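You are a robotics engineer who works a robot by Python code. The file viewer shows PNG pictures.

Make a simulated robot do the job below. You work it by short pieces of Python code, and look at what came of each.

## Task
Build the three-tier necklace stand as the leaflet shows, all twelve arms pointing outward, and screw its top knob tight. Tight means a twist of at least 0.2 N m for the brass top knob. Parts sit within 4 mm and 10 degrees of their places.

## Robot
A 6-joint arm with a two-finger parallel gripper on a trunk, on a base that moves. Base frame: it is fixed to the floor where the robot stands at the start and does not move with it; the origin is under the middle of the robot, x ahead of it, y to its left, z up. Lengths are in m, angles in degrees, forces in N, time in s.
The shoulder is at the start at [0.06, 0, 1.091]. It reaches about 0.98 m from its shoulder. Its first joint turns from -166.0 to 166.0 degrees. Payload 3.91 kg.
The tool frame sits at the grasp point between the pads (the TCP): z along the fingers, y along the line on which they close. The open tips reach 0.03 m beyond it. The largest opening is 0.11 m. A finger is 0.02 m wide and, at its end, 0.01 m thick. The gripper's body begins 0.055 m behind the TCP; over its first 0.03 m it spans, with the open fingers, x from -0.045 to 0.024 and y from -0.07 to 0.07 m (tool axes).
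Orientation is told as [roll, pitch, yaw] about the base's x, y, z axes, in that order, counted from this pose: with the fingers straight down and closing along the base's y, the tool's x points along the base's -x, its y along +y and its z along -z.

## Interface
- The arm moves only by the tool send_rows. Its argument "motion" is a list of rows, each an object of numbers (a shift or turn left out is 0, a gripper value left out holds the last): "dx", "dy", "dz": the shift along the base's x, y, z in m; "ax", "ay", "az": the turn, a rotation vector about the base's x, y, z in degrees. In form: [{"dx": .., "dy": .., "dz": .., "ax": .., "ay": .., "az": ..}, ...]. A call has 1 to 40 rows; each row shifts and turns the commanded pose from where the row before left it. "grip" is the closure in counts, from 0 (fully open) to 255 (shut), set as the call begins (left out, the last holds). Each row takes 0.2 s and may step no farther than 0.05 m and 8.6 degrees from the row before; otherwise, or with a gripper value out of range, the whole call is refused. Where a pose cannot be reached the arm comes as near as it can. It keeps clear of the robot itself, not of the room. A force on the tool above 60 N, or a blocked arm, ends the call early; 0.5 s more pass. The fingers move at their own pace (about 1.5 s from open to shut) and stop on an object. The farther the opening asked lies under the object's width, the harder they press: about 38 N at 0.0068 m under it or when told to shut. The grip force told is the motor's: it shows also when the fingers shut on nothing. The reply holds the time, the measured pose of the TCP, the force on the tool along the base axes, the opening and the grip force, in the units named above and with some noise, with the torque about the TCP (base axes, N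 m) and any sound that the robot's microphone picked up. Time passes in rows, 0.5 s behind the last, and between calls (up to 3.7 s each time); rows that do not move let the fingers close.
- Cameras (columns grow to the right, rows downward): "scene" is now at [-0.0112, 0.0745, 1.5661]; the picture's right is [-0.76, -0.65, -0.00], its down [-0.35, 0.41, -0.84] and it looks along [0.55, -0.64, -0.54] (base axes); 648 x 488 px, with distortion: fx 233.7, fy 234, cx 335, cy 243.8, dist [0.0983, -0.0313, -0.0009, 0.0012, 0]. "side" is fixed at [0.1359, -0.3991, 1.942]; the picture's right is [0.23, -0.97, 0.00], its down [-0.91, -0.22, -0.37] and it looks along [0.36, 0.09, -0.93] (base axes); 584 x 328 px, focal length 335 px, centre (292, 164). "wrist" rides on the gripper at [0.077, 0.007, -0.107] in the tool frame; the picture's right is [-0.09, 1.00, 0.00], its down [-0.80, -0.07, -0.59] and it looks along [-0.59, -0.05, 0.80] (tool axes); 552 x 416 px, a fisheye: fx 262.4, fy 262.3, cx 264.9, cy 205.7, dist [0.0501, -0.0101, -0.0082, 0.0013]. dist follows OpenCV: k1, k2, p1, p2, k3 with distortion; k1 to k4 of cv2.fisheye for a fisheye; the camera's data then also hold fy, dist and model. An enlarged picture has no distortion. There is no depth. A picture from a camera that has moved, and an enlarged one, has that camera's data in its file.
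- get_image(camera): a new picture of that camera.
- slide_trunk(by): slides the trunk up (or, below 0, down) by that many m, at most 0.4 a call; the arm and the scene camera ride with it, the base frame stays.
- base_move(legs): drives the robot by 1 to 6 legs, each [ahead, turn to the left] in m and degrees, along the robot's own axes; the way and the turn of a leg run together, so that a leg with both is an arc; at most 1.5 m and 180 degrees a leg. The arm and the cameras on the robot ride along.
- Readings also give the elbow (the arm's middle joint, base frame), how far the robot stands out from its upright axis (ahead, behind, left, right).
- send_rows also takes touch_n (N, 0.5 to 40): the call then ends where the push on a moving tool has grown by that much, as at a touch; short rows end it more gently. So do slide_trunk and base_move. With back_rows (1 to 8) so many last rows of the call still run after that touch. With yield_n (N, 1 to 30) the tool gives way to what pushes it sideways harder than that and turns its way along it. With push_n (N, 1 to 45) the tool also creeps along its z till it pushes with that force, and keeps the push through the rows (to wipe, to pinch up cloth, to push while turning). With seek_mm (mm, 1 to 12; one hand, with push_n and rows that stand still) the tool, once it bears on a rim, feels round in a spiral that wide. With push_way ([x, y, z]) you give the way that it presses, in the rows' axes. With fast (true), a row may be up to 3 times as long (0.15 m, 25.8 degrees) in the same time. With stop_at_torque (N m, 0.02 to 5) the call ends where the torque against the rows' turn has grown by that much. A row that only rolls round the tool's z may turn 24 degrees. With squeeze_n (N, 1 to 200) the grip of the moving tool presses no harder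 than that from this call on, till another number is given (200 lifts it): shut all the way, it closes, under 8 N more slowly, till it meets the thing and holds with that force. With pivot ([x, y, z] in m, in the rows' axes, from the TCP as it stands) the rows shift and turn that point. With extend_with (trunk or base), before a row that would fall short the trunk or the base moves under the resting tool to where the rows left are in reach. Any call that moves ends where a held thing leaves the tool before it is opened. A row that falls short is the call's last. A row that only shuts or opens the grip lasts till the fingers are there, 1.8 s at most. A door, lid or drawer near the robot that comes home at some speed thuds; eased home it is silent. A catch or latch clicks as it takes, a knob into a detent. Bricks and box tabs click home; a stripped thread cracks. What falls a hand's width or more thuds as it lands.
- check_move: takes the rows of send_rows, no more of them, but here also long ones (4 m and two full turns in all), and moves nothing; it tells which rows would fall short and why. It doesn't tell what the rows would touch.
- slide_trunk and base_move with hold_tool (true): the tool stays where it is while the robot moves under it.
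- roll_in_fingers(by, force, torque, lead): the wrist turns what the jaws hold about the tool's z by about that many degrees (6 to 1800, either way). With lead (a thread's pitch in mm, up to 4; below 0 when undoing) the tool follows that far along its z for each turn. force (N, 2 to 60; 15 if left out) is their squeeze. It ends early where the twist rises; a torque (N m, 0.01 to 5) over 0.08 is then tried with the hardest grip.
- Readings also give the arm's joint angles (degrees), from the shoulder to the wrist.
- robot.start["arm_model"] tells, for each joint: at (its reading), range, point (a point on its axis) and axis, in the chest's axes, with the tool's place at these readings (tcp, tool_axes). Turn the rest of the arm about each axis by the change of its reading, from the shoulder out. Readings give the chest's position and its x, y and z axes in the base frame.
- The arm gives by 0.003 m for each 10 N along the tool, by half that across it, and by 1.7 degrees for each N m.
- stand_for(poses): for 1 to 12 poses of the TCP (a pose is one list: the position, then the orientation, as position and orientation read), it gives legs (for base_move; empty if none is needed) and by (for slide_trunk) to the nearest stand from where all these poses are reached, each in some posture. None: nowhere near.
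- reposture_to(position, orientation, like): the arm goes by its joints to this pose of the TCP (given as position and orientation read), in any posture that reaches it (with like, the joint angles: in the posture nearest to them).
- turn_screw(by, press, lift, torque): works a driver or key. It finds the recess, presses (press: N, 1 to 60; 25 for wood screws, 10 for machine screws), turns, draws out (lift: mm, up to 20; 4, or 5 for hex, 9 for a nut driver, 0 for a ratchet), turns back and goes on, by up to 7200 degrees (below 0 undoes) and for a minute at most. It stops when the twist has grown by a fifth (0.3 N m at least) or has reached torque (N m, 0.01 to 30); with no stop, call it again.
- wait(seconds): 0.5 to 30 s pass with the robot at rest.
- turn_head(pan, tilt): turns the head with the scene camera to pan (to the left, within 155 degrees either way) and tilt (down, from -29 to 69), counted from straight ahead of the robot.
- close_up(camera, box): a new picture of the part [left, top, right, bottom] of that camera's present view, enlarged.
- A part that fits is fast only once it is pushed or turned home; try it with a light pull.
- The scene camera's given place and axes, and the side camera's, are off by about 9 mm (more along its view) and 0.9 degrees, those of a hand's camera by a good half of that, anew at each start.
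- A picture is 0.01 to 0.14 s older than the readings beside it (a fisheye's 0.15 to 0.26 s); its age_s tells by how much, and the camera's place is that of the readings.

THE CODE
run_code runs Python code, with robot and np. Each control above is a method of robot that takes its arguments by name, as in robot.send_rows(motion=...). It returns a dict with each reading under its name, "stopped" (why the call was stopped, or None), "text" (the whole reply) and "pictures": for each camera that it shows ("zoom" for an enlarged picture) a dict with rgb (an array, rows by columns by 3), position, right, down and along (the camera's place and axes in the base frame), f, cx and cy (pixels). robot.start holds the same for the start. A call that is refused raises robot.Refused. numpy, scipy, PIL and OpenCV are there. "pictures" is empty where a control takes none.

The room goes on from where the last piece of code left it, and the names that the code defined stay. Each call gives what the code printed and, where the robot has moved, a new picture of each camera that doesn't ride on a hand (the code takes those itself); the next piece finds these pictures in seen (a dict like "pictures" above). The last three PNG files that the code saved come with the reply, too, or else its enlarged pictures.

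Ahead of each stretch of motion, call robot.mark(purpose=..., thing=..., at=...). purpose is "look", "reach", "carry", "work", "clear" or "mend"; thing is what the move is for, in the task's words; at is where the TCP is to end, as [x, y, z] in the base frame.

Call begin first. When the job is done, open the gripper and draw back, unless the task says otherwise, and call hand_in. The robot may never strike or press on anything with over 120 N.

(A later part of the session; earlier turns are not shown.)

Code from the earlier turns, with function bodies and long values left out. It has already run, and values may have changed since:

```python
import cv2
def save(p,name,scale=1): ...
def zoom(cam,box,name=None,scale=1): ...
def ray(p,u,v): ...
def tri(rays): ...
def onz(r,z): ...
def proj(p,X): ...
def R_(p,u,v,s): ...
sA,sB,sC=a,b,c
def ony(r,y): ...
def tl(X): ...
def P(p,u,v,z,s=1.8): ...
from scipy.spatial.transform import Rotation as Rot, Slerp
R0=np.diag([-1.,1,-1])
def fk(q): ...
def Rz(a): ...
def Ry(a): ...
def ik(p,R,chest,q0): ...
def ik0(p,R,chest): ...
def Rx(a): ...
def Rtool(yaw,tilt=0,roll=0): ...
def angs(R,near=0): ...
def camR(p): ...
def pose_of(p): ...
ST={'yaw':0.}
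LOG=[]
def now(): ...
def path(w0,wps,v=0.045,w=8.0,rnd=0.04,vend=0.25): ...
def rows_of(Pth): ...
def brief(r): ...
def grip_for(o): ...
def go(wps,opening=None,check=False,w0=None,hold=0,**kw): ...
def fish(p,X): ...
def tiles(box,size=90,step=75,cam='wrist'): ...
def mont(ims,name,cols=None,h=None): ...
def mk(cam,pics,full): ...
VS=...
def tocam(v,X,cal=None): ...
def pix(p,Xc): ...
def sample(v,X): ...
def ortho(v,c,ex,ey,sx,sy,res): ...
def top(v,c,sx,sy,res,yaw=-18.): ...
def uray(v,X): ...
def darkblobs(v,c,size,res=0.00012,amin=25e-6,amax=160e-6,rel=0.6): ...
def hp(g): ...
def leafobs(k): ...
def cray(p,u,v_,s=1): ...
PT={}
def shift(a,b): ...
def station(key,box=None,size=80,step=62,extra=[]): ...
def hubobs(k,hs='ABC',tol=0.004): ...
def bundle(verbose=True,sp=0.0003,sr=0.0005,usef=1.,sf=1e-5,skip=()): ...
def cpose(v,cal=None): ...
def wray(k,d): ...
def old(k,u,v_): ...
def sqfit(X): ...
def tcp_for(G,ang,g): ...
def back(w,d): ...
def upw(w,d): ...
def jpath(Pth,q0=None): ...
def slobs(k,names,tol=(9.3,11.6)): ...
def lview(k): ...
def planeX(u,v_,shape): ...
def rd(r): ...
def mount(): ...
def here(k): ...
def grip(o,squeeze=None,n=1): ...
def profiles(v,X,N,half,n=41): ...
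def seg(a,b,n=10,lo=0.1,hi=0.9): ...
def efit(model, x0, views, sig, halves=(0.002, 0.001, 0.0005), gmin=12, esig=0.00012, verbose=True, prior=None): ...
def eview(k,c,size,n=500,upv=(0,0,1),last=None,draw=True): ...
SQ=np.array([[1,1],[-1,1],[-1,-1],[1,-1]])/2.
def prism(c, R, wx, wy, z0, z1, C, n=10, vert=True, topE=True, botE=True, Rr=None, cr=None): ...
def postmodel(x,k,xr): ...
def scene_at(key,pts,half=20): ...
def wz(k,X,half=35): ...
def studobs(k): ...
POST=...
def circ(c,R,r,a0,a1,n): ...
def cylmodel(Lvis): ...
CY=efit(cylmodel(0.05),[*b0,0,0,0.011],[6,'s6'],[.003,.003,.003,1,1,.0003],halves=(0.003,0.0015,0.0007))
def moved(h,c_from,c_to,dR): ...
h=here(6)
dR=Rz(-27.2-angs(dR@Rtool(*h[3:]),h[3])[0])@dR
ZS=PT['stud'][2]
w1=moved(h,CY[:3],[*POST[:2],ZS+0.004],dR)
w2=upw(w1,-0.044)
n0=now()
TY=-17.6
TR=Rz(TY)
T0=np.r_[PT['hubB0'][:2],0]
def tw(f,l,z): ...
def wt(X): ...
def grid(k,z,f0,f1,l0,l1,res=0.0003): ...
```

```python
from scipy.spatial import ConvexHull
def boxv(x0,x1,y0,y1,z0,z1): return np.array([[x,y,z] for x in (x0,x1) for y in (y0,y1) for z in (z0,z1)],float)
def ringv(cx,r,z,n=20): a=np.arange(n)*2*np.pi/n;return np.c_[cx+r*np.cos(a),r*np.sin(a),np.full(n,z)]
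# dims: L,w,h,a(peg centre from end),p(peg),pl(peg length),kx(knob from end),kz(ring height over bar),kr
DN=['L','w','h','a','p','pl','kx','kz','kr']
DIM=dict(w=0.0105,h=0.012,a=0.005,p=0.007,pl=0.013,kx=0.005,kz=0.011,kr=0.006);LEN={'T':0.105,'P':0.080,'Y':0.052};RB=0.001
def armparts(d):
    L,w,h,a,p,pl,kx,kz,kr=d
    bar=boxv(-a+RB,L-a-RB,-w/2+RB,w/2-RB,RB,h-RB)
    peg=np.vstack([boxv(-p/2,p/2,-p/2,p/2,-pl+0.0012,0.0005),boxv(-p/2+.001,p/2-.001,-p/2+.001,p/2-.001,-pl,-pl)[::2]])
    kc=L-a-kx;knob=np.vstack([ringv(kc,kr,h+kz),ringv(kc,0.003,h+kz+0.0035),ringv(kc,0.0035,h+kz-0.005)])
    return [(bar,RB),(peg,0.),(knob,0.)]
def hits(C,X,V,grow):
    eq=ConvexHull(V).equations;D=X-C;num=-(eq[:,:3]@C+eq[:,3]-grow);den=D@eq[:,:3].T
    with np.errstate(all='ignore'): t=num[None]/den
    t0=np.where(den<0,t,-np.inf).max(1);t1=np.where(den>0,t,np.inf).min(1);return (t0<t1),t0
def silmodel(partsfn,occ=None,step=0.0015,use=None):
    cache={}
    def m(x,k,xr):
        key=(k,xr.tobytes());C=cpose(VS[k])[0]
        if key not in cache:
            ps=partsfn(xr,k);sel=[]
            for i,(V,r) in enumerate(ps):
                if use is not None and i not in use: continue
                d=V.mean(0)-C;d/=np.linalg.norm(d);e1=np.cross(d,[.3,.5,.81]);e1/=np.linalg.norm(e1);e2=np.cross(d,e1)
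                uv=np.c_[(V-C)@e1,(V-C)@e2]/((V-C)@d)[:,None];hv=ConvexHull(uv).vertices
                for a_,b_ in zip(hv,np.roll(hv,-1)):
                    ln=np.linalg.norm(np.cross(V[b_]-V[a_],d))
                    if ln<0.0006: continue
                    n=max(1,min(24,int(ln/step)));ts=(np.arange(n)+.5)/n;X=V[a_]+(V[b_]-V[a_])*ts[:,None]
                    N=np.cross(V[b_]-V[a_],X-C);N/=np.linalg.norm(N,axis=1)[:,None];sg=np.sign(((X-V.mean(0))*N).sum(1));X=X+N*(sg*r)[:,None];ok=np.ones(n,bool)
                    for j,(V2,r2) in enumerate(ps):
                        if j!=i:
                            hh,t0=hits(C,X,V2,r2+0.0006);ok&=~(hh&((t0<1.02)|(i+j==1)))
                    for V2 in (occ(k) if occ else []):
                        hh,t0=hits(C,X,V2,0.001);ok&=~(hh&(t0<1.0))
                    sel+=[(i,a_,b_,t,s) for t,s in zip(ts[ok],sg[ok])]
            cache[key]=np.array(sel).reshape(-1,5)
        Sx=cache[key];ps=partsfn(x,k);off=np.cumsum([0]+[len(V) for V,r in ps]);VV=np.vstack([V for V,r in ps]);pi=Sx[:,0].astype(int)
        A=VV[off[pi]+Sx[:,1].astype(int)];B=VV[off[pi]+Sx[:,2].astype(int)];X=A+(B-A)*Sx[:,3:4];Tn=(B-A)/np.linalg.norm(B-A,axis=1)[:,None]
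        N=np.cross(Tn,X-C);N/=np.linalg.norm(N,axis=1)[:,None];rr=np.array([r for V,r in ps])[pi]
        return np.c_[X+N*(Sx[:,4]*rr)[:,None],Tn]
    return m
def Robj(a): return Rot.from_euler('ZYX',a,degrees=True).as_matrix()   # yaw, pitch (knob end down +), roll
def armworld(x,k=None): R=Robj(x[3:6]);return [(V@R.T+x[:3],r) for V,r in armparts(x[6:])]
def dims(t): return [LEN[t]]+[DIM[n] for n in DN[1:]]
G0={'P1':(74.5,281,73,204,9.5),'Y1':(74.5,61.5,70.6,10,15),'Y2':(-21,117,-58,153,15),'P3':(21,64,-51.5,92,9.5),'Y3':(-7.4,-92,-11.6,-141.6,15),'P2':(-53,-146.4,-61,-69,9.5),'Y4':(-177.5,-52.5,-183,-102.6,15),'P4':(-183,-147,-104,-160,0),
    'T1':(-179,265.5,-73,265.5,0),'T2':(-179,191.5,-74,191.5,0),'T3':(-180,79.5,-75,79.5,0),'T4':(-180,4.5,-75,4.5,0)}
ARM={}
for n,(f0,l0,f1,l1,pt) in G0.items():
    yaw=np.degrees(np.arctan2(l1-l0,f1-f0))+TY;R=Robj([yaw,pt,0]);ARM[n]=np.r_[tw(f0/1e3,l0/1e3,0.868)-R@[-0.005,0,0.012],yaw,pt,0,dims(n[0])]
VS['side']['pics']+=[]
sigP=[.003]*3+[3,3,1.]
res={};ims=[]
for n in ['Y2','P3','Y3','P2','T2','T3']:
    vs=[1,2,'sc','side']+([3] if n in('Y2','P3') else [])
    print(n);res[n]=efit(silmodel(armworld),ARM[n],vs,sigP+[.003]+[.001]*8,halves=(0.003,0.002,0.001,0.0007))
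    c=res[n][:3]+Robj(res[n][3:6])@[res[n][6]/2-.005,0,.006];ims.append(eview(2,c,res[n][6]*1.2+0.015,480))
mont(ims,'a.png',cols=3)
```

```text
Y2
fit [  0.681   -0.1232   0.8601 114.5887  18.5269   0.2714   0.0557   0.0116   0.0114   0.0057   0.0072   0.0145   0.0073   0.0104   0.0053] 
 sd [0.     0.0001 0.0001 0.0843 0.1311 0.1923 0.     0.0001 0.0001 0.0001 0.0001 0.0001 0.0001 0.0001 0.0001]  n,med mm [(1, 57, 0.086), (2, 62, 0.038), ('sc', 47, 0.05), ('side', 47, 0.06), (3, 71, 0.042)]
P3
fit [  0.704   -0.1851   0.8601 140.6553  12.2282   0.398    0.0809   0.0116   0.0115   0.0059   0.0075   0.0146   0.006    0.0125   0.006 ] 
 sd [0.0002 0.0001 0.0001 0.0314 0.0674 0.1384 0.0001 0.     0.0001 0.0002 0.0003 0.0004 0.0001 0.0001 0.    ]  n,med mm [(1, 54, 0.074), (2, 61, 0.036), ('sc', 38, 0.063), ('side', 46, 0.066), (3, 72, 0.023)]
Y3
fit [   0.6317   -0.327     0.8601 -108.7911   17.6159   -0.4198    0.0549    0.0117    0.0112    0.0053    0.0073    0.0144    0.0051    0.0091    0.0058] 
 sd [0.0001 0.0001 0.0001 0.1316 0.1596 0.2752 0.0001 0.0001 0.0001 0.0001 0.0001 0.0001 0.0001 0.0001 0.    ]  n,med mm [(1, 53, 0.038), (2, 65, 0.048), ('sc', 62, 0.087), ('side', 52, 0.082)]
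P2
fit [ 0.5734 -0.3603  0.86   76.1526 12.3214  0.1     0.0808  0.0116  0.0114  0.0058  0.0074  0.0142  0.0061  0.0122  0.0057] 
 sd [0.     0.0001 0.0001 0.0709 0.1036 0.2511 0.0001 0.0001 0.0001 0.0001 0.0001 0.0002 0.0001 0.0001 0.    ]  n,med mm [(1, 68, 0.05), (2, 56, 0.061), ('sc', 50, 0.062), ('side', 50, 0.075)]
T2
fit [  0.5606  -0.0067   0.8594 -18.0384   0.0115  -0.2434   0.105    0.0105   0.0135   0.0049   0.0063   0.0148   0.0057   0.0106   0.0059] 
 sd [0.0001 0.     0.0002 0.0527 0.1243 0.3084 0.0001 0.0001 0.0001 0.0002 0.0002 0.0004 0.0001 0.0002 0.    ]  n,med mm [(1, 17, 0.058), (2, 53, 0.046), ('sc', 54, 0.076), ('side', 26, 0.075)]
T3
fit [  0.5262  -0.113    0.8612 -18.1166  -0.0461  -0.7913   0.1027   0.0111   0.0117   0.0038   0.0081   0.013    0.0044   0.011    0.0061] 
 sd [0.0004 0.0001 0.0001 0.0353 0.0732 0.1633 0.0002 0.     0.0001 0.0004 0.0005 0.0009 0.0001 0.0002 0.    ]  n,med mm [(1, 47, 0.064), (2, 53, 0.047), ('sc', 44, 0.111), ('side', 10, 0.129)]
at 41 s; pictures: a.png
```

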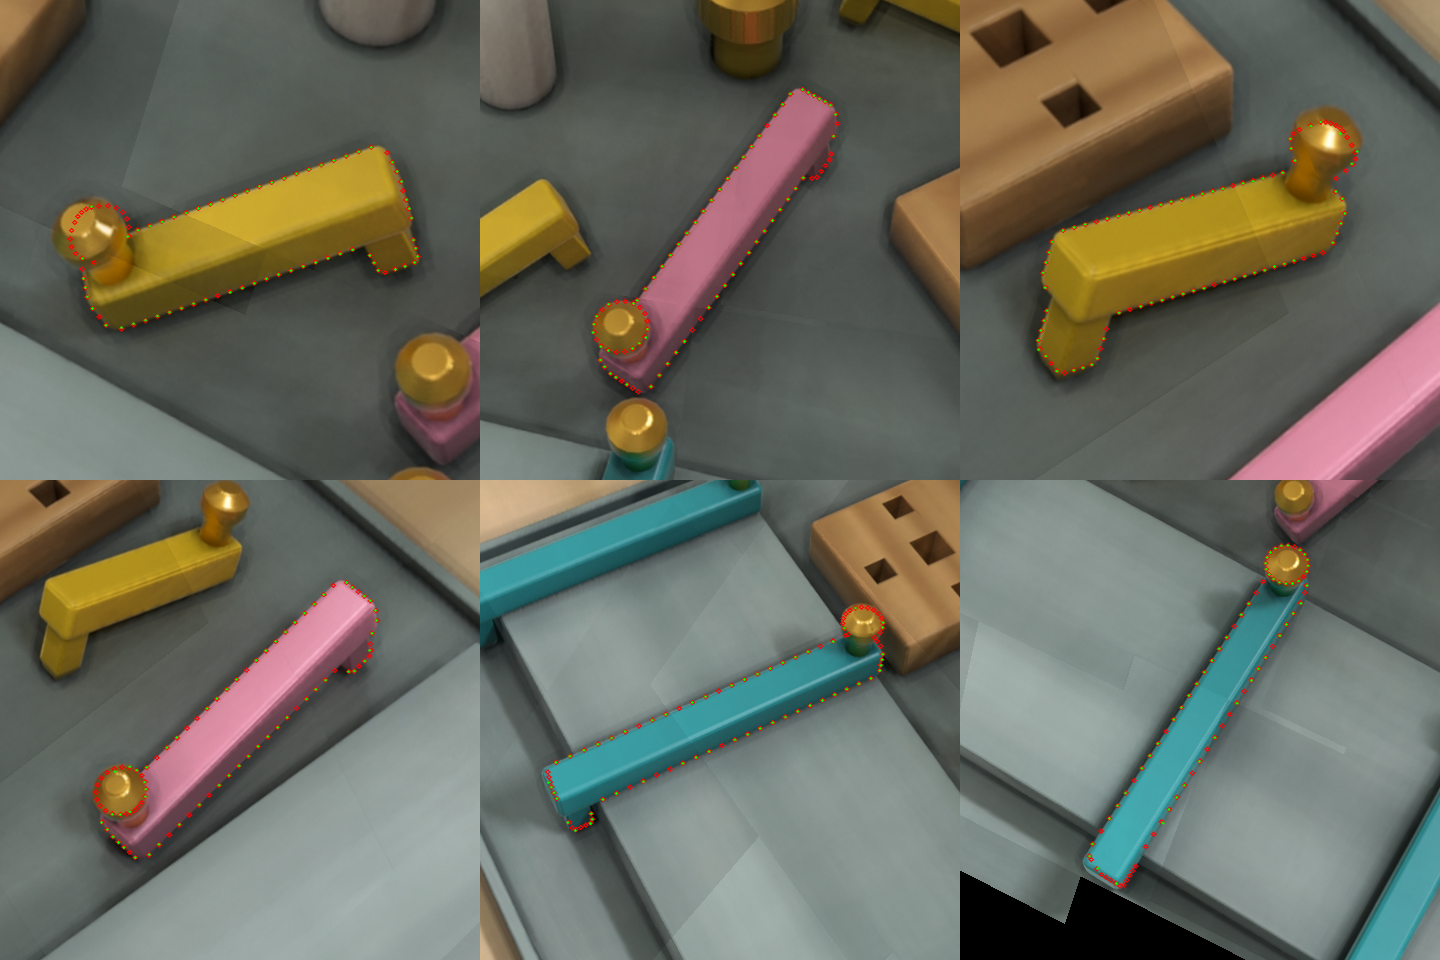

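```python
RB=0.0015
DIM=dict(w=0.012,h=0.012,a=0.006,p=0.0073,pl=0.015,kx=0.006,kz=0.0122,kr=0.006);LEN={'T':0.106,'P':0.081,'Y':0.056}
PITCH={'Y':18.3,'P':12.2,'T':0}
for n,(f0,l0,f1,l1,pt) in G0.items():
    pt=PITCH[n[0]] if pt else 0
    yaw=np.degrees(np.arctan2(l1-l0,f1-f0))+TY;R=Robj([yaw,pt,0]);p=tw(f0/1e3,l0/1e3,0.868)-R@[-0.006,0,0.012];p[2]=0.860
    ARM[n]=np.r_[p,yaw,pt,0,dims(n[0])]
ims=[]
for n in ARM:
    vs=[1,2,'sc','side']+([3] if n in('Y2','P3','Y1') else [])
    if n=='P1': vs=[3,4,'sc','side']
    if n in('T1','T2'): vs=[2,'sc','side']
    x=efit(silmodel(armworld),ARM[n],vs,[.003,.003,.0003,3,0.3,0.3]+[.00003]*9,halves=(0.004,0.003,0.002,0.001),verbose=False)
    x=efit(silmodel(armworld),x,vs,[.003,.003,.001,3,1,1]+[.0003]*9,halves=(0.001,0.0007),verbose=False)
    print(n,x[:6],np.round(x[6:]*1e3,1));ARM[n]=np.r_[x[:6],dims(n[0])]
    c=x[:3]+Robj(x[3:6])@[x[6]/2-.005,0,.006];ims.append(eview(2 if n!='P1' else 'sc',c,x[6]*1.2+0.015,400))
mont(ims,'a.png',cols=4)
```

```text
P1 [   0.8213    0.0011    0.8598 -105.4912   12.5491   -0.0686] [81.1 11.9 11.9  5.8  7.3 14.9  6.1 12.1  6.2]
Y1 [   0.7547   -0.2072    0.8596 -107.4352   18.729     0.2056] [56.  11.8 11.8  5.9  7.3 14.5  5.9 12.4  6. ]
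Y2 [  0.681   -0.1232   0.8599 114.5659  18.5502  -0.054 ] [56.  11.9 11.7  5.9  7.3 14.6  6.  12.5  6. ]
P3 [  0.7041  -0.1852   0.8599 140.6558  12.207    0.204 ] [81.1 11.8 11.8  5.9  7.1 14.9  5.9 12.5  6.1]
Y3 [   0.6317   -0.3273    0.8598 -108.1056   18.3713    0.5138] [55.9 11.9 11.7  5.9  7.3 14.6  5.8 12.4  6.1]
P2 [ 0.5735 -0.3603  0.8598 76.0157 12.4588 -0.2848] [81.  11.9 11.7  6.   7.3 14.6  6.  12.7  5.9]
Y4 [   0.4829   -0.239     0.8598 -112.0316   18.5415    0.1316] [56.1 11.9 11.8  6.   7.3 14.8  6.  12.7  6.1]
P4 [  0.4551  -0.3265   0.8618 -28.7727   0.0649  -0.1432] [81.1 11.9 11.9  6.   7.3 14.8  5.9 12.5  6. ]
T1 [  0.5832   0.0636   0.8606 -18.1064  -0.5779   0.2161] [106.   11.8  11.9   6.2   7.2  14.8   5.7  12.6   6. ]
T2 [  0.5613  -0.0065   0.8592 -17.8395   0.2191  -0.1064] [105.7  11.8  12.2   5.7   7.3  15.    6.   12.8   6.1]
T3 [  0.5251  -0.113    0.8612 -18.1039  -0.4515  -0.5882] [106.2  11.9  11.8   6.    7.1  15.    5.7  12.5   6. ]
T4 [  0.5024  -0.1835   0.8614 -17.952   -0.1436   0.6831] [106.   11.7  11.8   6.2   7.   15.1   5.7  12.5   5.9]
at 41 s; pictures: a.png
```

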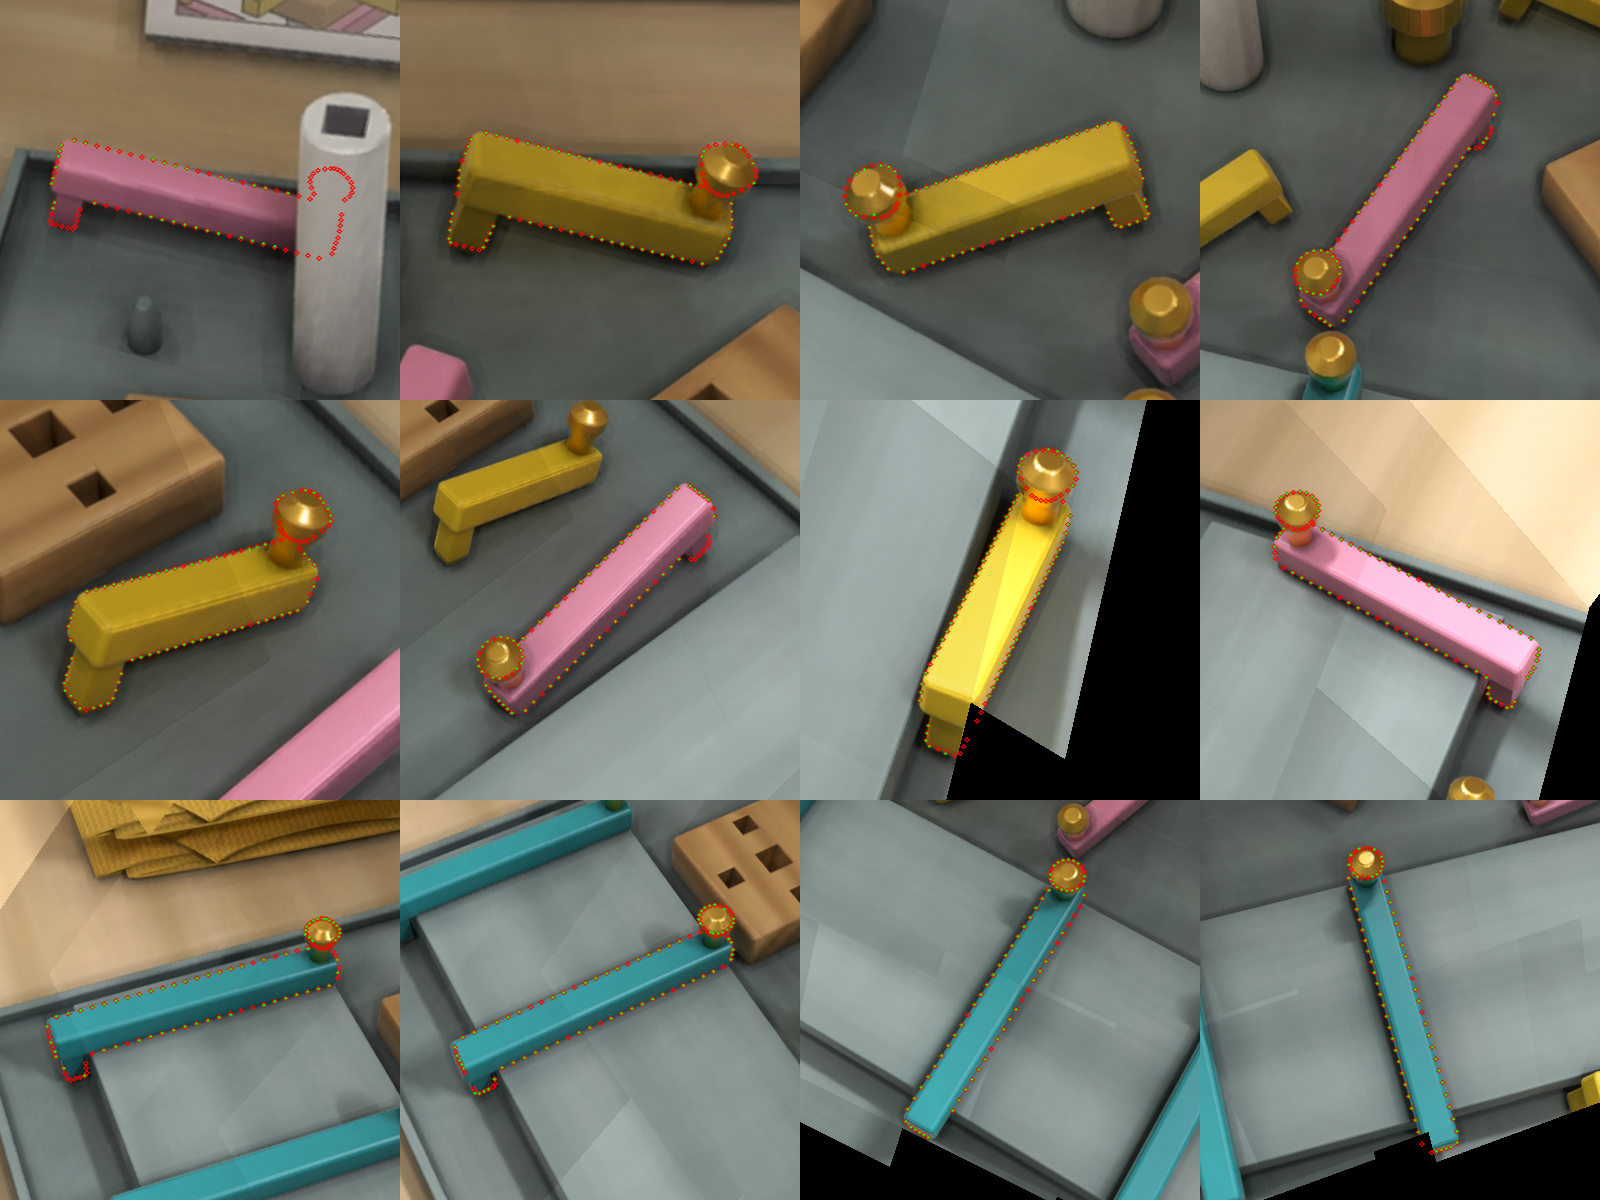

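```python
pm,Rm=mount()
for uv in [(177,85),(100,90),(76,214),(28,228),(0,360),(490,187),(538,190),(378,68)]:
    d=Rm@cray(VS[5]['pics'][0],*uv);print(uv,(pm+d*(0.01-pm[0])/d[0])*1e3)
CHROMA=[0.]
_profiles=profiles
def profiles(v,X,N,half,n=41):
    out,ok,s=_profiles(v,X,N,half,n)
    if CHROMA[0]:
        m=out.mean(2,keepdims=True);out=np.concatenate([(out-m)/(m+15)*130*CHROMA[0],m*0.35],2)
    return out,ok,s
CHROMA[0]=1.
ZP=0.8618
for n in ('T1','T2','T3','T4'):
    vs=[2,'sc','side']+([1] if n in('T3','T4') else [])
    x=ARM[n].copy();x[2]=ZP;x[4:6]=0
    x=efit(silmodel(armworld),x,vs,[.003,.003,.0003,3,0.1,0.1]+[.00003]*9,halves=(0.003,0.002,0.001,0.0007),verbose=False);print(n,x[:6]);ARM[n]=np.r_[x[:6],dims('T')]
def surf(V,step=0.003):
    lo,hi=V.min(0),V.max(0);g=[np.linspace(a,b,max(2,int(np.ceil((b-a)/step))+1)) for a,b in zip(lo,hi)];G=np.stack(np.meshgrid(*g,indexing='ij'),-1).reshape(-1,3)
    return G[(np.isclose(G,lo)|np.isclose(G,hi)).any(1)]
def handboxes(o):
    B={}
    for s,nm in ((1,'f+'),(-1,'f-')):
        B[nm]=[boxv(-.01,.01,*sorted([s*o/2,s*(o/2+.010)]),.008,.030),boxv(-.0115,.0115,*sorted([s*o/2,s*(o/2+.016)]),-.03,.010),boxv(-.015,.015,*sorted([s*o/2,s*(o/2+.02)]),-.055,-.03)]
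    B['body']=[boxv(-.024,.024,-.072,.072,-.11,-.055),boxv(-.045,-.024,-.022,.022,-.115,-.055),boxv(-.042,.042,-.042,.042,-.25,-.10)]
    B['cam']=[boxv(.06,.102,-.02,.034,-.16,-.105),boxv(.04,.06,-.005,.02,-.145,-.115)]
    return B
HP={}
def handpts(o):
    o=round(o,4)
    if o not in HP: HP[o]={k:np.vstack([surf(V,0.002 if k[0]=='f' else 0.004) for V in Bs]) for k,Bs in handboxes(o).items()}
    return HP[o]
ZF=0.8448
HUBW=0.056;HUBH=0.017
HUB={h:np.r_[PT[f'hub{h}0'],np.degrees(np.arctan2(*(PT[f'hub{h}1']-PT[f'hub{h}3'])[[1,0]]))] for h in 'ABC'}
def tbox(f0,f1,l0,l1,z0,z1): return boxv(f0,f1,l0,l1,z0,z1)@TR.T+T0
def cylv(c,r,z0,z1): return np.vstack([ringv(0,r,z0),ringv(0,r,z1)])+np.r_[c[:2],0]
def armsolid(x):
    R=Robj(x[3:6]);L=x[6];return [V@R.T+x[:3] for V in (boxv(-.006,L-.006,-.006,.006,0,.012),boxv(-.0037,.0037,-.0037,.0037,-.015,0),np.vstack([ringv(L-.012,.006,.012),ringv(L-.012,.006,.028)]))]
def hubsolid(x): return [boxv(-HUBW/2,HUBW/2,-HUBW/2,HUBW/2,-HUBH,0)@Rz(x[3]).T+x[:3]]
KN=tri([wray(2,uray(VS[2],tw(0.058,0.0895,0.868))),wray('side',cray(sA,795,346,1.8)),wray('sc',uray(VS['sc'],tw(0.0595,0.0885,0.868)))]);print('knob',KN,wt(KN[0]));KN=KN[0]
for k in (2,'sc'): print('rim',wt(onz(wray(k,uray(VS[k],tw(0.0725,0.0,0.868))),0.8508)),wt(onz(wray(k,uray(VS[k],tw(0.0,-0.167,0.868))),0.8508)))
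mont([grid('side',0.851,-0.23,0.11,-0.19,0.31,0.0004)],'a.png');mont([grid(2,0.851,-0.23,0.11,-0.19,0.31,0.0004)],'b.png')
```

```text
(177, 85) [ 10.     -11.3444  28.4165]
(100, 90) [ 10.     -20.3019  28.7025]
(76, 214) [ 10.     -20.4833   2.1834]
(28, 228) [ 10.     -25.1125   0.242 ]
(0, 360) [ 10.     -24.9182 -20.8641]
(490, 187) [10.     20.7376  1.4137]
(538, 190) [10.     25.2286  0.208 ]
(378, 68) [10.     11.7514 28.6527]
T1 [  0.5828   0.0633   0.862  -17.9131   0.0343   0.0732]
T2 [  0.56    -0.0071   0.8618 -18.0087   0.0449   0.1494]
T3 [  0.5251  -0.1132   0.8623 -17.91    -0.1393   0.001 ]
T4 [  0.5021  -0.1836   0.8623 -17.9219  -0.0347   0.0473]
knob (array([ 0.7473, -0.1739,  0.8736]), [0.0003859943973862614, 0.00036679485851494857, 0.0007012423559580411]) [0.0531 0.0887 0.8736]
rim [ 0.0894 -0.0017  0.8508] [ 0.0126 -0.1785  0.8508]
rim [ 0.0904 -0.0047  0.8508] [ 0.0156 -0.177   0.8508]
at 41 s; pictures: a.png, b.png
```

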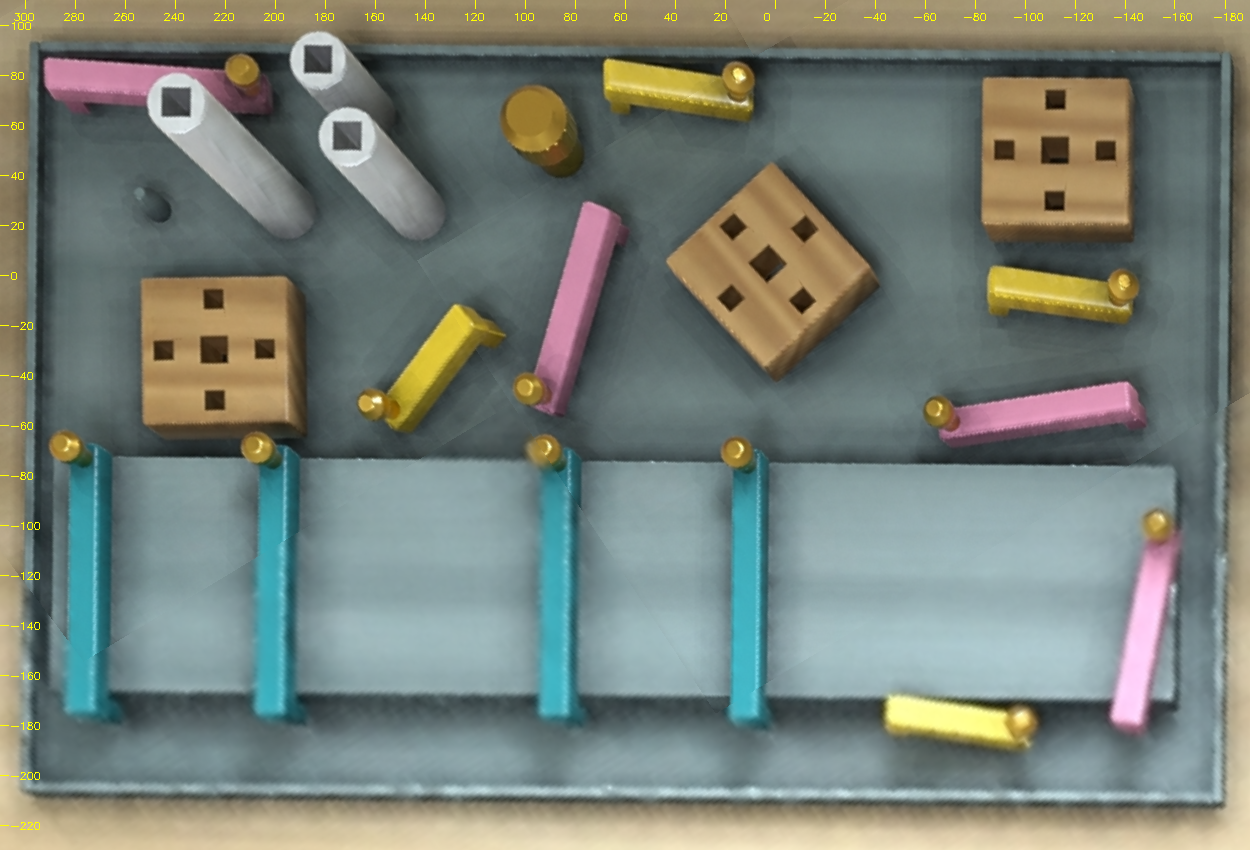

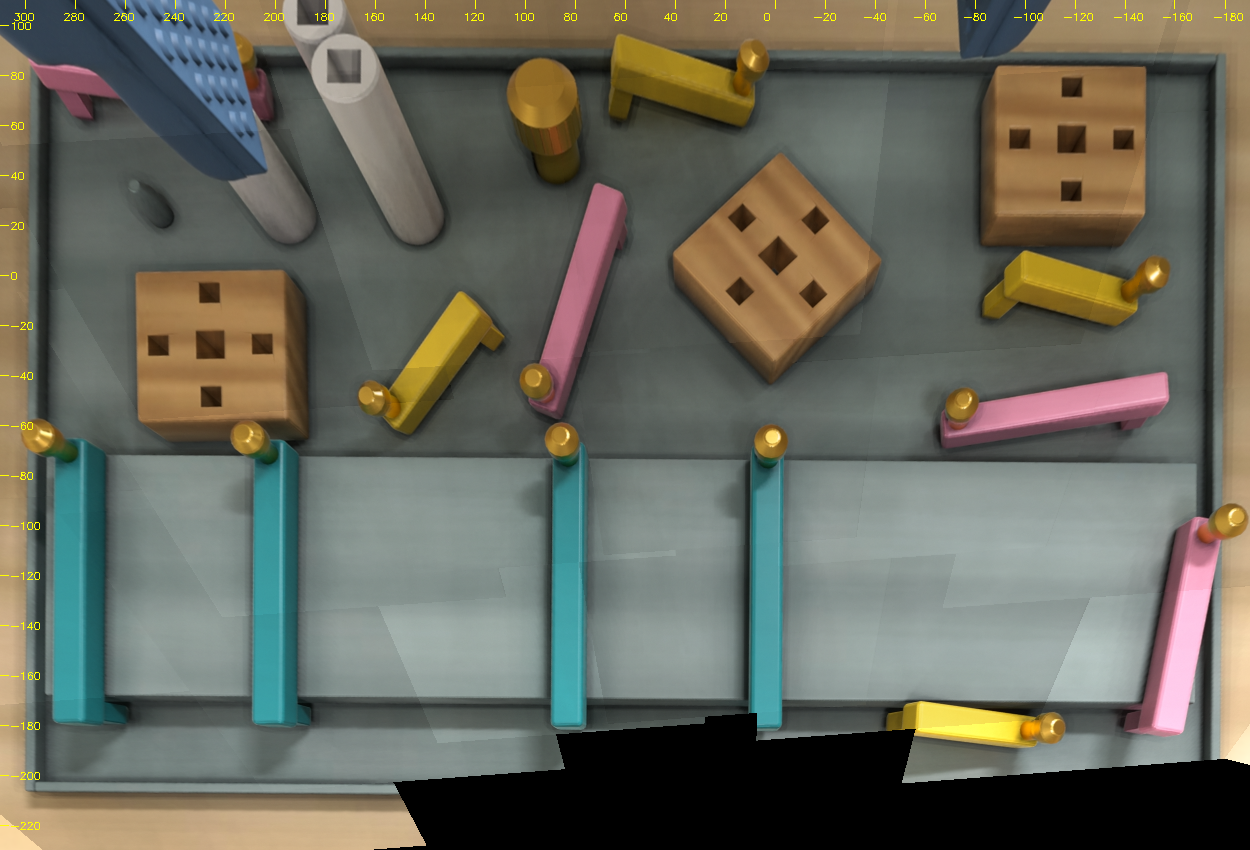

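```python
def handboxes(o):
    B={}
    for s,nm in ((1,'f+'),(-1,'f-')):
        B[nm]=[boxv(-.01,.01,*sorted([s*o/2,s*(o/2+.010)]),.0,.030),boxv(-.0115,.0115,*sorted([s*o/2,s*(o/2+.0155)]),-.03,.002),boxv(-.015,.015,*sorted([s*o/2,s*(o/2+.02)]),-.055,-.03)]
    B['body']=[boxv(-.024,.024,-.072,.072,-.11,-.055),boxv(-.045,-.024,-.022,.022,-.115,-.055),boxv(-.042,.042,-.042,.042,-.25,-.10)]
    B['cam']=[boxv(.06,.102,-.02,.034,-.165,-.105),boxv(.04,.06,-.005,.02,-.145,-.115)]
    return B
HP={}
PYAW=-27.2;PX=POST[:2].copy();ZB=0.856
OB={n:armsolid(ARM[n]) for n in ARM}
OB.update({'hub'+h:hubsolid(HUB[h]) for h in HUB})
OB.update(mid=[cylv(PT['slmid'],.011,ZF,PT['slmid'][2])],short=[cylv(PT['slshort'],.011,ZF,PT['slshort'][2])],knob=[cylv(KN,.013,ZF,KN[2])],
  pins=[cylv(tw(.028,.247,0),.005,ZF,ZF+.02),cylv(PT['sllong'],.005,ZF,ZF+.02)],floor=[tbox(-.3,.4,-.9,.6,.8,ZF)],platform=[tbox(-.1715,-.079,-.161,.284,ZF,ZP)],
  rimB=[tbox(.0865,.091,-.181,.298,ZF,.8515)],rimF=[tbox(-.209,-.203,-.181,.298,ZF,.8515)],rimR=[tbox(-.209,.091,-.181,-.175,ZF,.8515)],rimL=[tbox(-.209,.091,.293,.298,ZF,.8515)],
  post=[boxv(-.005,.005,-.005,.005,ZB,1.11)@Rz(PYAW).T+np.r_[PX,0],cylv(PX,.003,1.1,1.1255)],base=[cylv(PX,.075,.84,ZB)],long=[cylv(PX,.011,ZB,ZB+.09)],
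  basket=[np.array([[x,y,z] for x,y in [(0.23,-0.745),(0.70,-0.90),(0.60,-1.2),(0.13,-1.05)] for z in (.84,.94)])])
LXn=np.array([PT[n] for n in PT if n.startswith('L')]);ltr=np.array([wt(x) for x in LXn]);cf=np.polyfit(ltr[:,2],ltr[:,0],1);print('leaflet f(z)',cf,ltr.min(0),ltr.max(0))
OB['leaflet']=[np.array([tw(np.polyval(cf,z)+d,l,z) for z in (.842,1.12) for d in (-.004,.1) for l in (-.16,.29)])]
EQ={}
def eqs(V):
    k=V.tobytes()
    if k not in EQ: EQ[k]=(np.unique(np.round(ConvexHull(V).equations,6),axis=0),V.min(0),V.max(0))
    return EQ[k]
def clear(ws,o,skip=(),held=None,n=4,show=True):
    ws=np.atleast_2d(ws);out={}
    pts=dict(handpts(o))
    if held is not None: pts['held']=held
    for i,w in enumerate(ws):
        R=Rtool(*w[3:])
        for nm,Q in pts.items():
            X=Q@R.T+w[:3];lo,hi=X.min(0),X.max(0)
            for on,Vs in OB.items():
                if on in skip or (on,nm) in skip: continue
                for V in Vs:
                    eq,l2,h2=eqs(V)
                    if (lo-h2>0.04).any() or (l2-hi>0.04).any(): continue
                    d=(X@eq[:,:3].T+eq[:,3]).max(1).min()
                    if d<out.get((nm,on),(9,))[0]: out[(nm,on)]=(d,i)
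    best=sorted(out.items(),key=lambda a:a[1][0])[:n]
    if show: print('  clear:',', '.join('%s-%s %.1f@%d'%(k[0],k[1],v[0]*1e3,v[1]) for k,v in best))
    return best[0][1][0] if best else 1
def dense(Pth,m=3): return np.vstack([np.linspace(a,b,m,endpoint=False) for a,b in zip(Pth[:-1],Pth[1:])]+[Pth[-1:]])
TIP=[0,0,0.03]
hb=HUB['C'];gh=tcp_for(np.r_[hb[:2],ZF+0.0078]+Rz(hb[3])@[-0.009,0,0],[hb[3],35],TIP);print(gh)
clear(np.linspace(back(gh,0.06),gh,7),0.07,n=6)
n0=now();preh=back(gh,0.05)
wps=[back(n0,0.06),[0.42,-0.42,1.04,-22,38],back(gh,0.11),preh]
Pth=go(wps,check=True,rnd=[0.03,0.08,0.05]);print(np.round(jpath(Pth),1));clear(dense(Pth)[8:],0.07);clear(dense(Pth)[:9],0.04)
```

```text
leaflet f(z) [ 0.5799 -0.3334] [ 0.1599 -0.1161  0.8518] [0.3011 0.2414 1.0938]
[  0.6533  -0.3562   0.8772 -17.9699  35.       0.    ]
  clear: f+-floor 2.1@6, f--floor 2.1@6, f+-hubC 7.0@6, f--hubC 7.0@4, f--Y3 9.0@5, f+-Y3 11.9@6
14 every row is in reach
[[  26.2   15.5  121.4   76.6   33.1 -111.6    0. ]
 [  27.2   14.   122.    74.7   33.9 -110.1    0. ]
 [  29.    10.8  122.9   70.8   35.9 -107.1    0. ]
 [  28.6    5.4  125.    64.8   37.  -100.6    0. ]
 [  24.3    0.5  127.1   58.8   36.   -92.2    0. ]
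 [  19.2   -3.9  128.6   51.9   35.3  -82.3    0. ]
 [  12.6   -6.7  129.5   45.5   33.6  -72.2    0. ]
 [   5.2   -7.1  129.8   40.2   30.6  -62.8    0. ]
 [  -1.8   -5.1  129.4   36.6   26.6  -55.3    0. ]
 [  -8.    -1.8  128.3   33.6   22.7  -48.9    0. ]
 [ -13.5    2.   126.5   29.8   19.4  -41.8    0. ]
 [ -17.4    6.4  124.4   27.3   16.5  -37.2    0. ]
 [ -19.    10.4  123.    29.2   13.9  -38.2    0. ]
 [ -19.3   13.3  122.1   33.1   12.   -42.     0. ]
 [ -19.5   14.9  121.6   35.6   11.1  -44.4    0. ]]
  clear: f--post 16.1@0, f--Y3 16.1@34, f+-Y3 16.3@34, f--long 19.0@0
  clear: f--long 7.3@4, f+-long 10.7@0, f--post 10.9@7, body-post 14.9@0
at 41 s; pictures: scene, side
```

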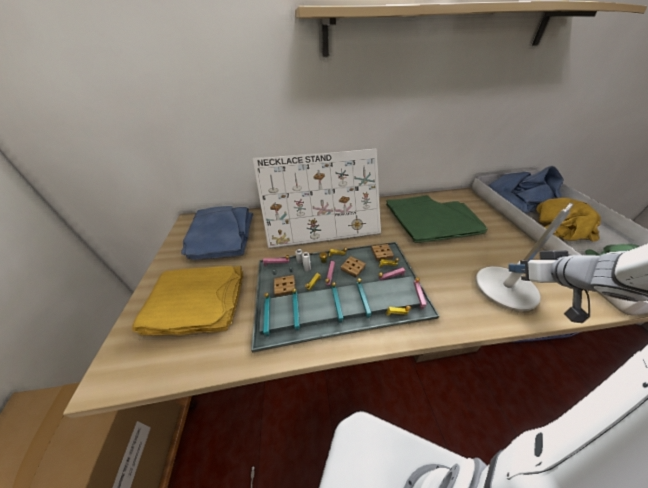

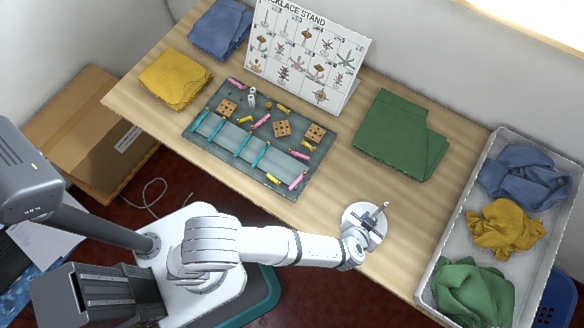

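```python
def go(wps,opening=None,check=False,w0=None,hold=0,lead=0,quiet=False,**kw):
    pk={k:kw.pop(k) for k in ('v','w','rnd','vend') if k in kw}
    if w0 is None: w0=now()
    Pth=path(w0,wps,**pk);rows=[{'dx':0.}]*lead+rows_of(Pth)+[{'dx':0.}]*hold
    if check:
        print(len(rows),robot.check_move(motion=rows[:40])['text']);return Pth
    if opening is not None: kw['grip']=grip_for(opening)
    for i in range(0,len(rows),40):
        r=robot.send_rows(motion=rows[i:i+40],**kw)
        if r['stopped']: break
    ST['yaw']=Pth[-1][3];ST['cmd']=Pth[-1];ST['r']=r
    n=now();LOG.append((Pth[-1],n,r['position'],r['orientation']))
    if not quiet or r['stopped']: brief(r);print('   at',n,'err mm/deg',np.round(np.r_[(n-Pth[-1])[:3]*1000,(n-Pth[-1])[3:]],2))
    return r
def mark(purpose,thing,w): robot.mark(purpose=purpose,thing=thing,at=[float(round(x,4)) for x in w[:3]])
gh=tcp_for(np.r_[hb[:2],ZF+0.0075]+Rz(hb[3])@[-0.009,0,0],[hb[3],32],TIP);preh=back(gh,0.05)
n0=now();c1=back(n0,0.06)
mark('clear','long sleeve',c1);go([c1],opening=0.07,lead=2,vend=0.6,v=0.03)
mark('reach','first hub',gh);go([[0.43,-0.43,1.02,-22,38],back(gh,0.11),preh],rnd=[0.08,0.05],hold=2)
v=station(9);wz(9,PT['hubC0'],55);wz(9,PT['hubC0'],35);save(v['full'],'a.png',1.5);mont(v['pics'],'b.png')
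```

```text
t 43.4 pos [0.3493, -0.5626, 0.9821] ori [0.3, -45.7, -27.7] F [-0.4, -0.8, 0.0] T [0.01, 0.03, -0.01] open 0.0699 gf 0.0 j [31.0, 8.4, 0.0, 123.1, 67.5, 38.0, -104.3] stop None
   >> ["joints allow a turn about the tool's z of: [270.0, -60.0]"]
   at [  0.3499  -0.5627   0.9813 -27.5523  45.6065   0.2338] err mm/deg [ 1.13 -1.5   0.84 -0.11 -0.06 -0.04]
t 46.3 pos [0.6279, -0.3497, 0.9219] ori [-0.2, -32.1, -18.0] F [-0.2, 0.4, 0.2] T [-0.01, -0.01, 0.0] open 0.0699 gf 0.0 j [-19.6, 15.2, 0.0, 119.2, 22.7, 15.2, -31.4] stop None
   >> ['mean force: [-0.23, 0.06, -0.08]', "joints allow a turn about the tool's z of: [200.0, -140.0]"]
   at [  0.6286  -0.3486   0.922  -17.8415  31.9915  -0.1373] err mm/deg [-0.82 -0.16  1.84  0.13 -0.01 -0.14]
at 46 s; pictures: scene, side, a.png, b.png
```

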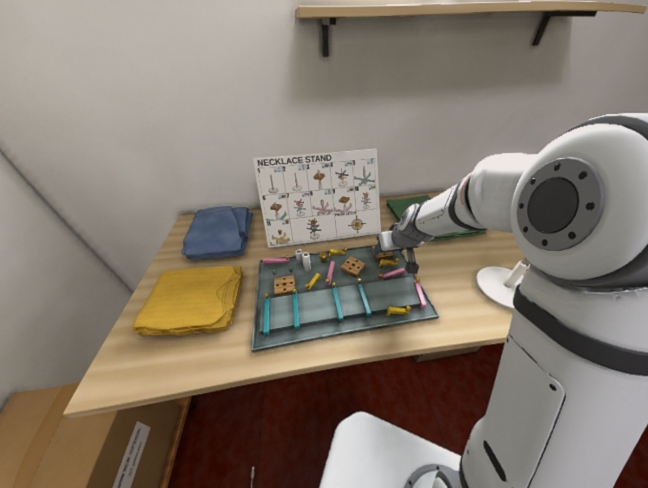

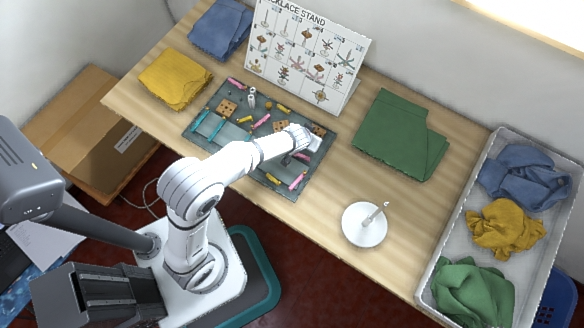

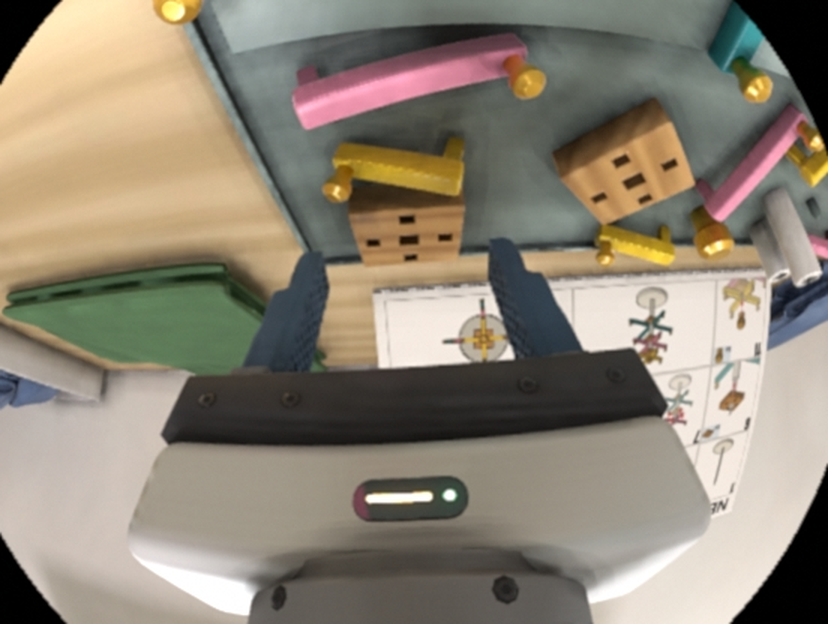

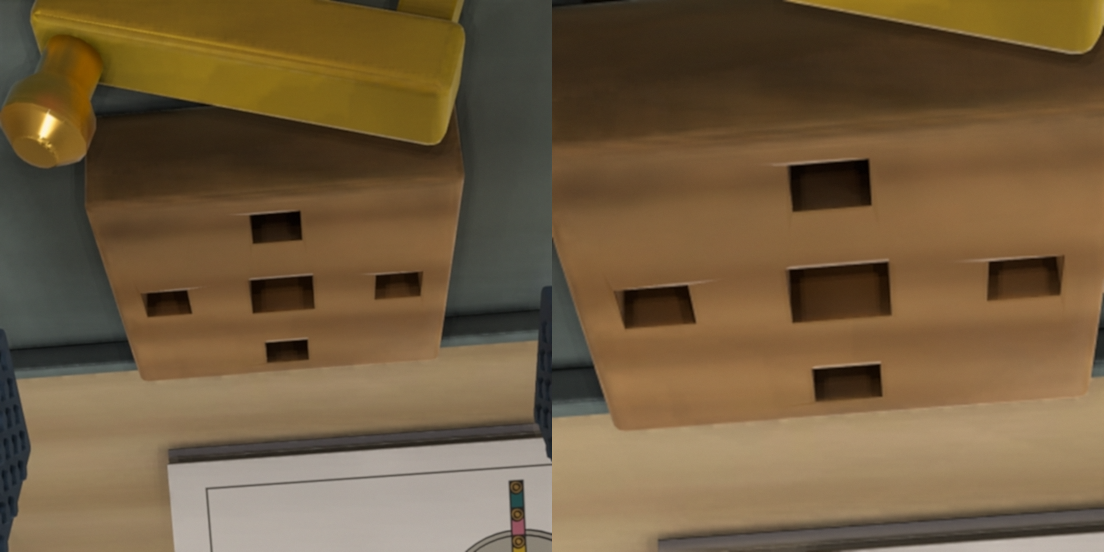

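```python
HD=[0.0108,0.0079,0.020,0.056,0.017]
def fingersolids(k,o=None):
    h=here(k);o=VS[k].get('o',ST['r']['opening']) if o is None else o;R=Rtool(*h[3:]);B=handboxes(o)
    return [V@R.T+h[:3] for nm in ('f+','f-') for V in B[nm]]+[B['body'][0]@R.T+h[:3]]
def hubparts(x,k=None):
    W_,H_=x[9:11];r=0.001
    return [(boxv(-W_/2+r,W_/2-r,-W_/2+r,W_/2-r,-H_+r,-r)@Robj(x[3:6]).T+x[:3],r)]
def hubmodel(occ=None,holes=range(5),outline=True):
    sm=silmodel(hubparts,occ,step=0.004);cache={}
    def hp_(x):
        R=Robj(x[3:6]);out=[]
        for j,off in enumerate([(0,0),(1,0),(0,1),(-1,0),(0,-1)]):
            if j not in holes: continue
            w=x[6] if j==0 else x[7];cs=[x[:3]+R@np.r_[np.array(off)*x[8]+q*w,0] for q in SQ]
            out+=[seg(cs[i],cs[(i+1)%4],4,0.2,0.8) for i in range(4)]
        return np.vstack(out)
    def m(x,k,xr):
        key=(k,xr.tobytes())
        if key not in cache:
            E=hp_(xr);ok=np.ones(len(E),bool)
            for V in (occ(k) if occ else []):
                hh,t0=hits(cpose(VS[k])[0],E[:,:3],V,0.001);ok&=~(hh&(t0<1))
            cache[key]=ok
        E=hp_(x)[cache[key]]
        return np.vstack([E,sm(x,k,xr)]) if outline else E
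    return m
CHROMA[0]=0
x0=np.r_[HUB['C'],0,0,HD]
xa=efit(hubmodel(lambda k:OB['Y3']),x0,[2,'sc',6],[.001]*3+[1,.05,.05]+[.0005]*3+[.001,.002],halves=(0.002,0.001,0.0006))
xb=efit(hubmodel(lambda k:OB['Y3']+fingersolids(k)),xa,[9],[.0015]*3+[.3,.15,.15]+[.0001,.0001,.00001,.0002,.0005],halves=(0.003,0.002,0.001,0.0005))
print((xb-xa)[:3]*1e3,(xb-xa)[3:6],np.round(xa[6:]*1e3,2),np.round(xb[6:]*1e3,2))
mont([eview(9,xb[:3],0.085,800)],'a.png')
```

```text
fit [  0.6786  -0.3643   0.8615 -18.0321   0.      -0.0044   0.0107   0.0077   0.02     0.0579   0.0177] 
 sd [0.     0.     0.     0.047  0.0378 0.039  0.0001 0.     0.     0.     0.0001]  n,med mm [(2, 80, 0.04), ('sc', 90, 0.058), (6, 91, 0.04)]
fit [  0.6779  -0.3633   0.8629 -17.9805   0.0921   0.0083   0.0108   0.0079   0.02     0.0578   0.0177] 
 sd [0.0003 0.0001 0.0002 0.0681 0.0872 0.0854 0.0001 0.     0.     0.0001 0.0005]  n,med mm [(9, 97, 0.027)]
[-0.6709  1.0116  1.3846] [0.0516 0.0921 0.0126] [10.71  7.75 20.03 57.92 17.67] [10.8   7.89 20.03 57.82 17.67]
at 46 s; pictures: a.png
```

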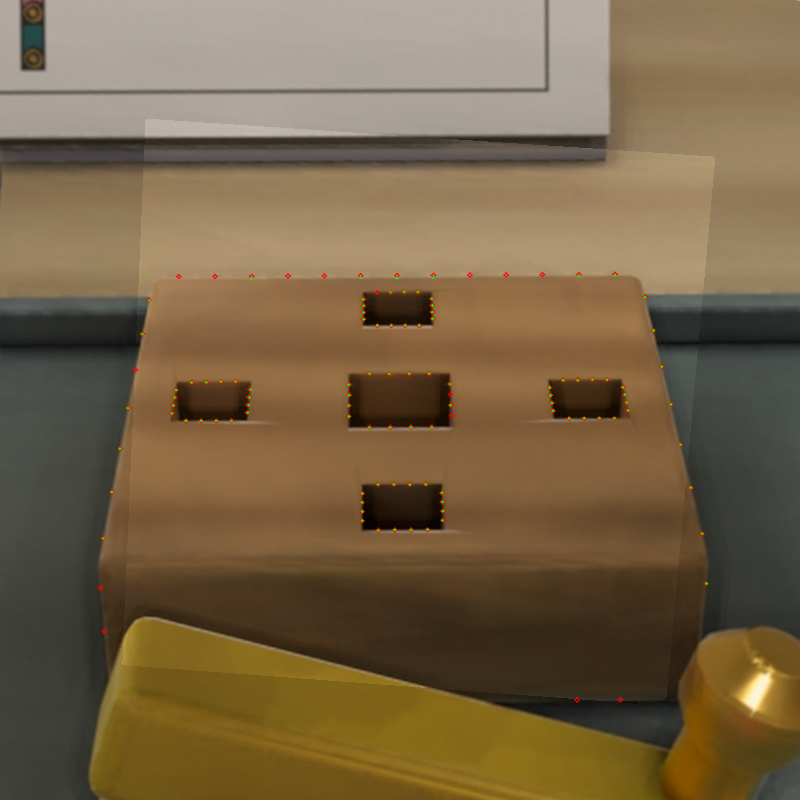

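```python
HD=[0.0108,0.00785,0.020,0.058,0.0178];HUBW=0.058;HUBH=0.018
OB.update({'hub'+h:hubsolid(HUB[h]) for h in HUB})
gh=tcp_for(xb[:3]+Rz(xb[3])@[-0.009,0,-0.0098],[xb[3],32],TIP)
mark('reach','first hub',gh);r=go([gh],v=0.02,hold=0)
grip(0,n=1)
v=station(10);wz(10,xb[:3],60);wz(10,xb[:3],40)
xh=efit(hubmodel(lambda k:OB['Y3']+fingersolids(k)),np.r_[xb[:6],HD],[10],[.002]*3+[1,.5,.5]+[.0001,.0001,.00001,.0002,.0005],halves=(0.003,0.002,0.001,0.0005))
def intool(h,x): R=Rtool(*h[3:]);return R.T@(x[:3]-h[:3]),R.T@Robj(x[3:6])
def fromtool(h,inh):
    R=Rtool(*h[3:]);return np.r_[h[:3]+R@inh[0],Rot.from_matrix(R@inh[1]).as_euler('ZYX',degrees=True)]
def tool_for(x,inh,near):
    R=Robj(x[3:6])@inh[1].T;return np.r_[np.asarray(x[:3])-R@inh[0],angs(R,near)]
INH=intool(here(10),xh);print(INH[0]*1e3,Rot.from_matrix(R0@INH[1]).as_euler('ZYX',degrees=True))
mont([eview(10,xh[:3],0.095,800)],'a.png')
```

```text
t 47.9 pos [0.6551, -0.3557, 0.8773] ori [-0.2, -32.1, -18.0] F [-0.2, -0.2, 0.1] T [0.0, 0.01, -0.01] open 0.0699 gf 0.0 j [-20.5, 22.4, 0.0, 116.7, 29.9, 10.7, -38.2] stop None
   >> ["joints allow a turn about the tool's z of: [210.0, -140.0]"]
   at [  0.6539  -0.3545   0.8782 -17.8651  32.0517  -0.1772] err mm/deg [-0.33  1.16 -0.35  0.12  0.05 -0.18]
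t 49.3 pos [0.6544, -0.3548, 0.8776] ori [-0.1, -32.0, -18.0] F [-0.6, 0.6, 0.4] T [0.01, 0.0, 0.0] open 0.0568 gf 38.2 j [-20.5, 22.3, 0.0, 116.7, 29.8, 10.7, -38.1] stop None
   >> ['mean force: [-0.11, -0.31, -0.02]', "joints allow a turn about the tool's z of: [210.0, -140.0]"]
fit [  0.6755  -0.3634   0.8635 -18.2529   0.2812  -0.0103   0.0108   0.0079   0.02     0.0577   0.0178] 
 sd [0.0002 0.0001 0.0001 0.0901 0.0924 0.0913 0.0001 0.     0.     0.0001 0.0005]  n,med mm [(10, 89, 0.034)]
[-12.9087   0.0003  24.9603] [-0.2504 32.2686 -0.0067]
at 49 s; pictures: scene, side, a.png
```

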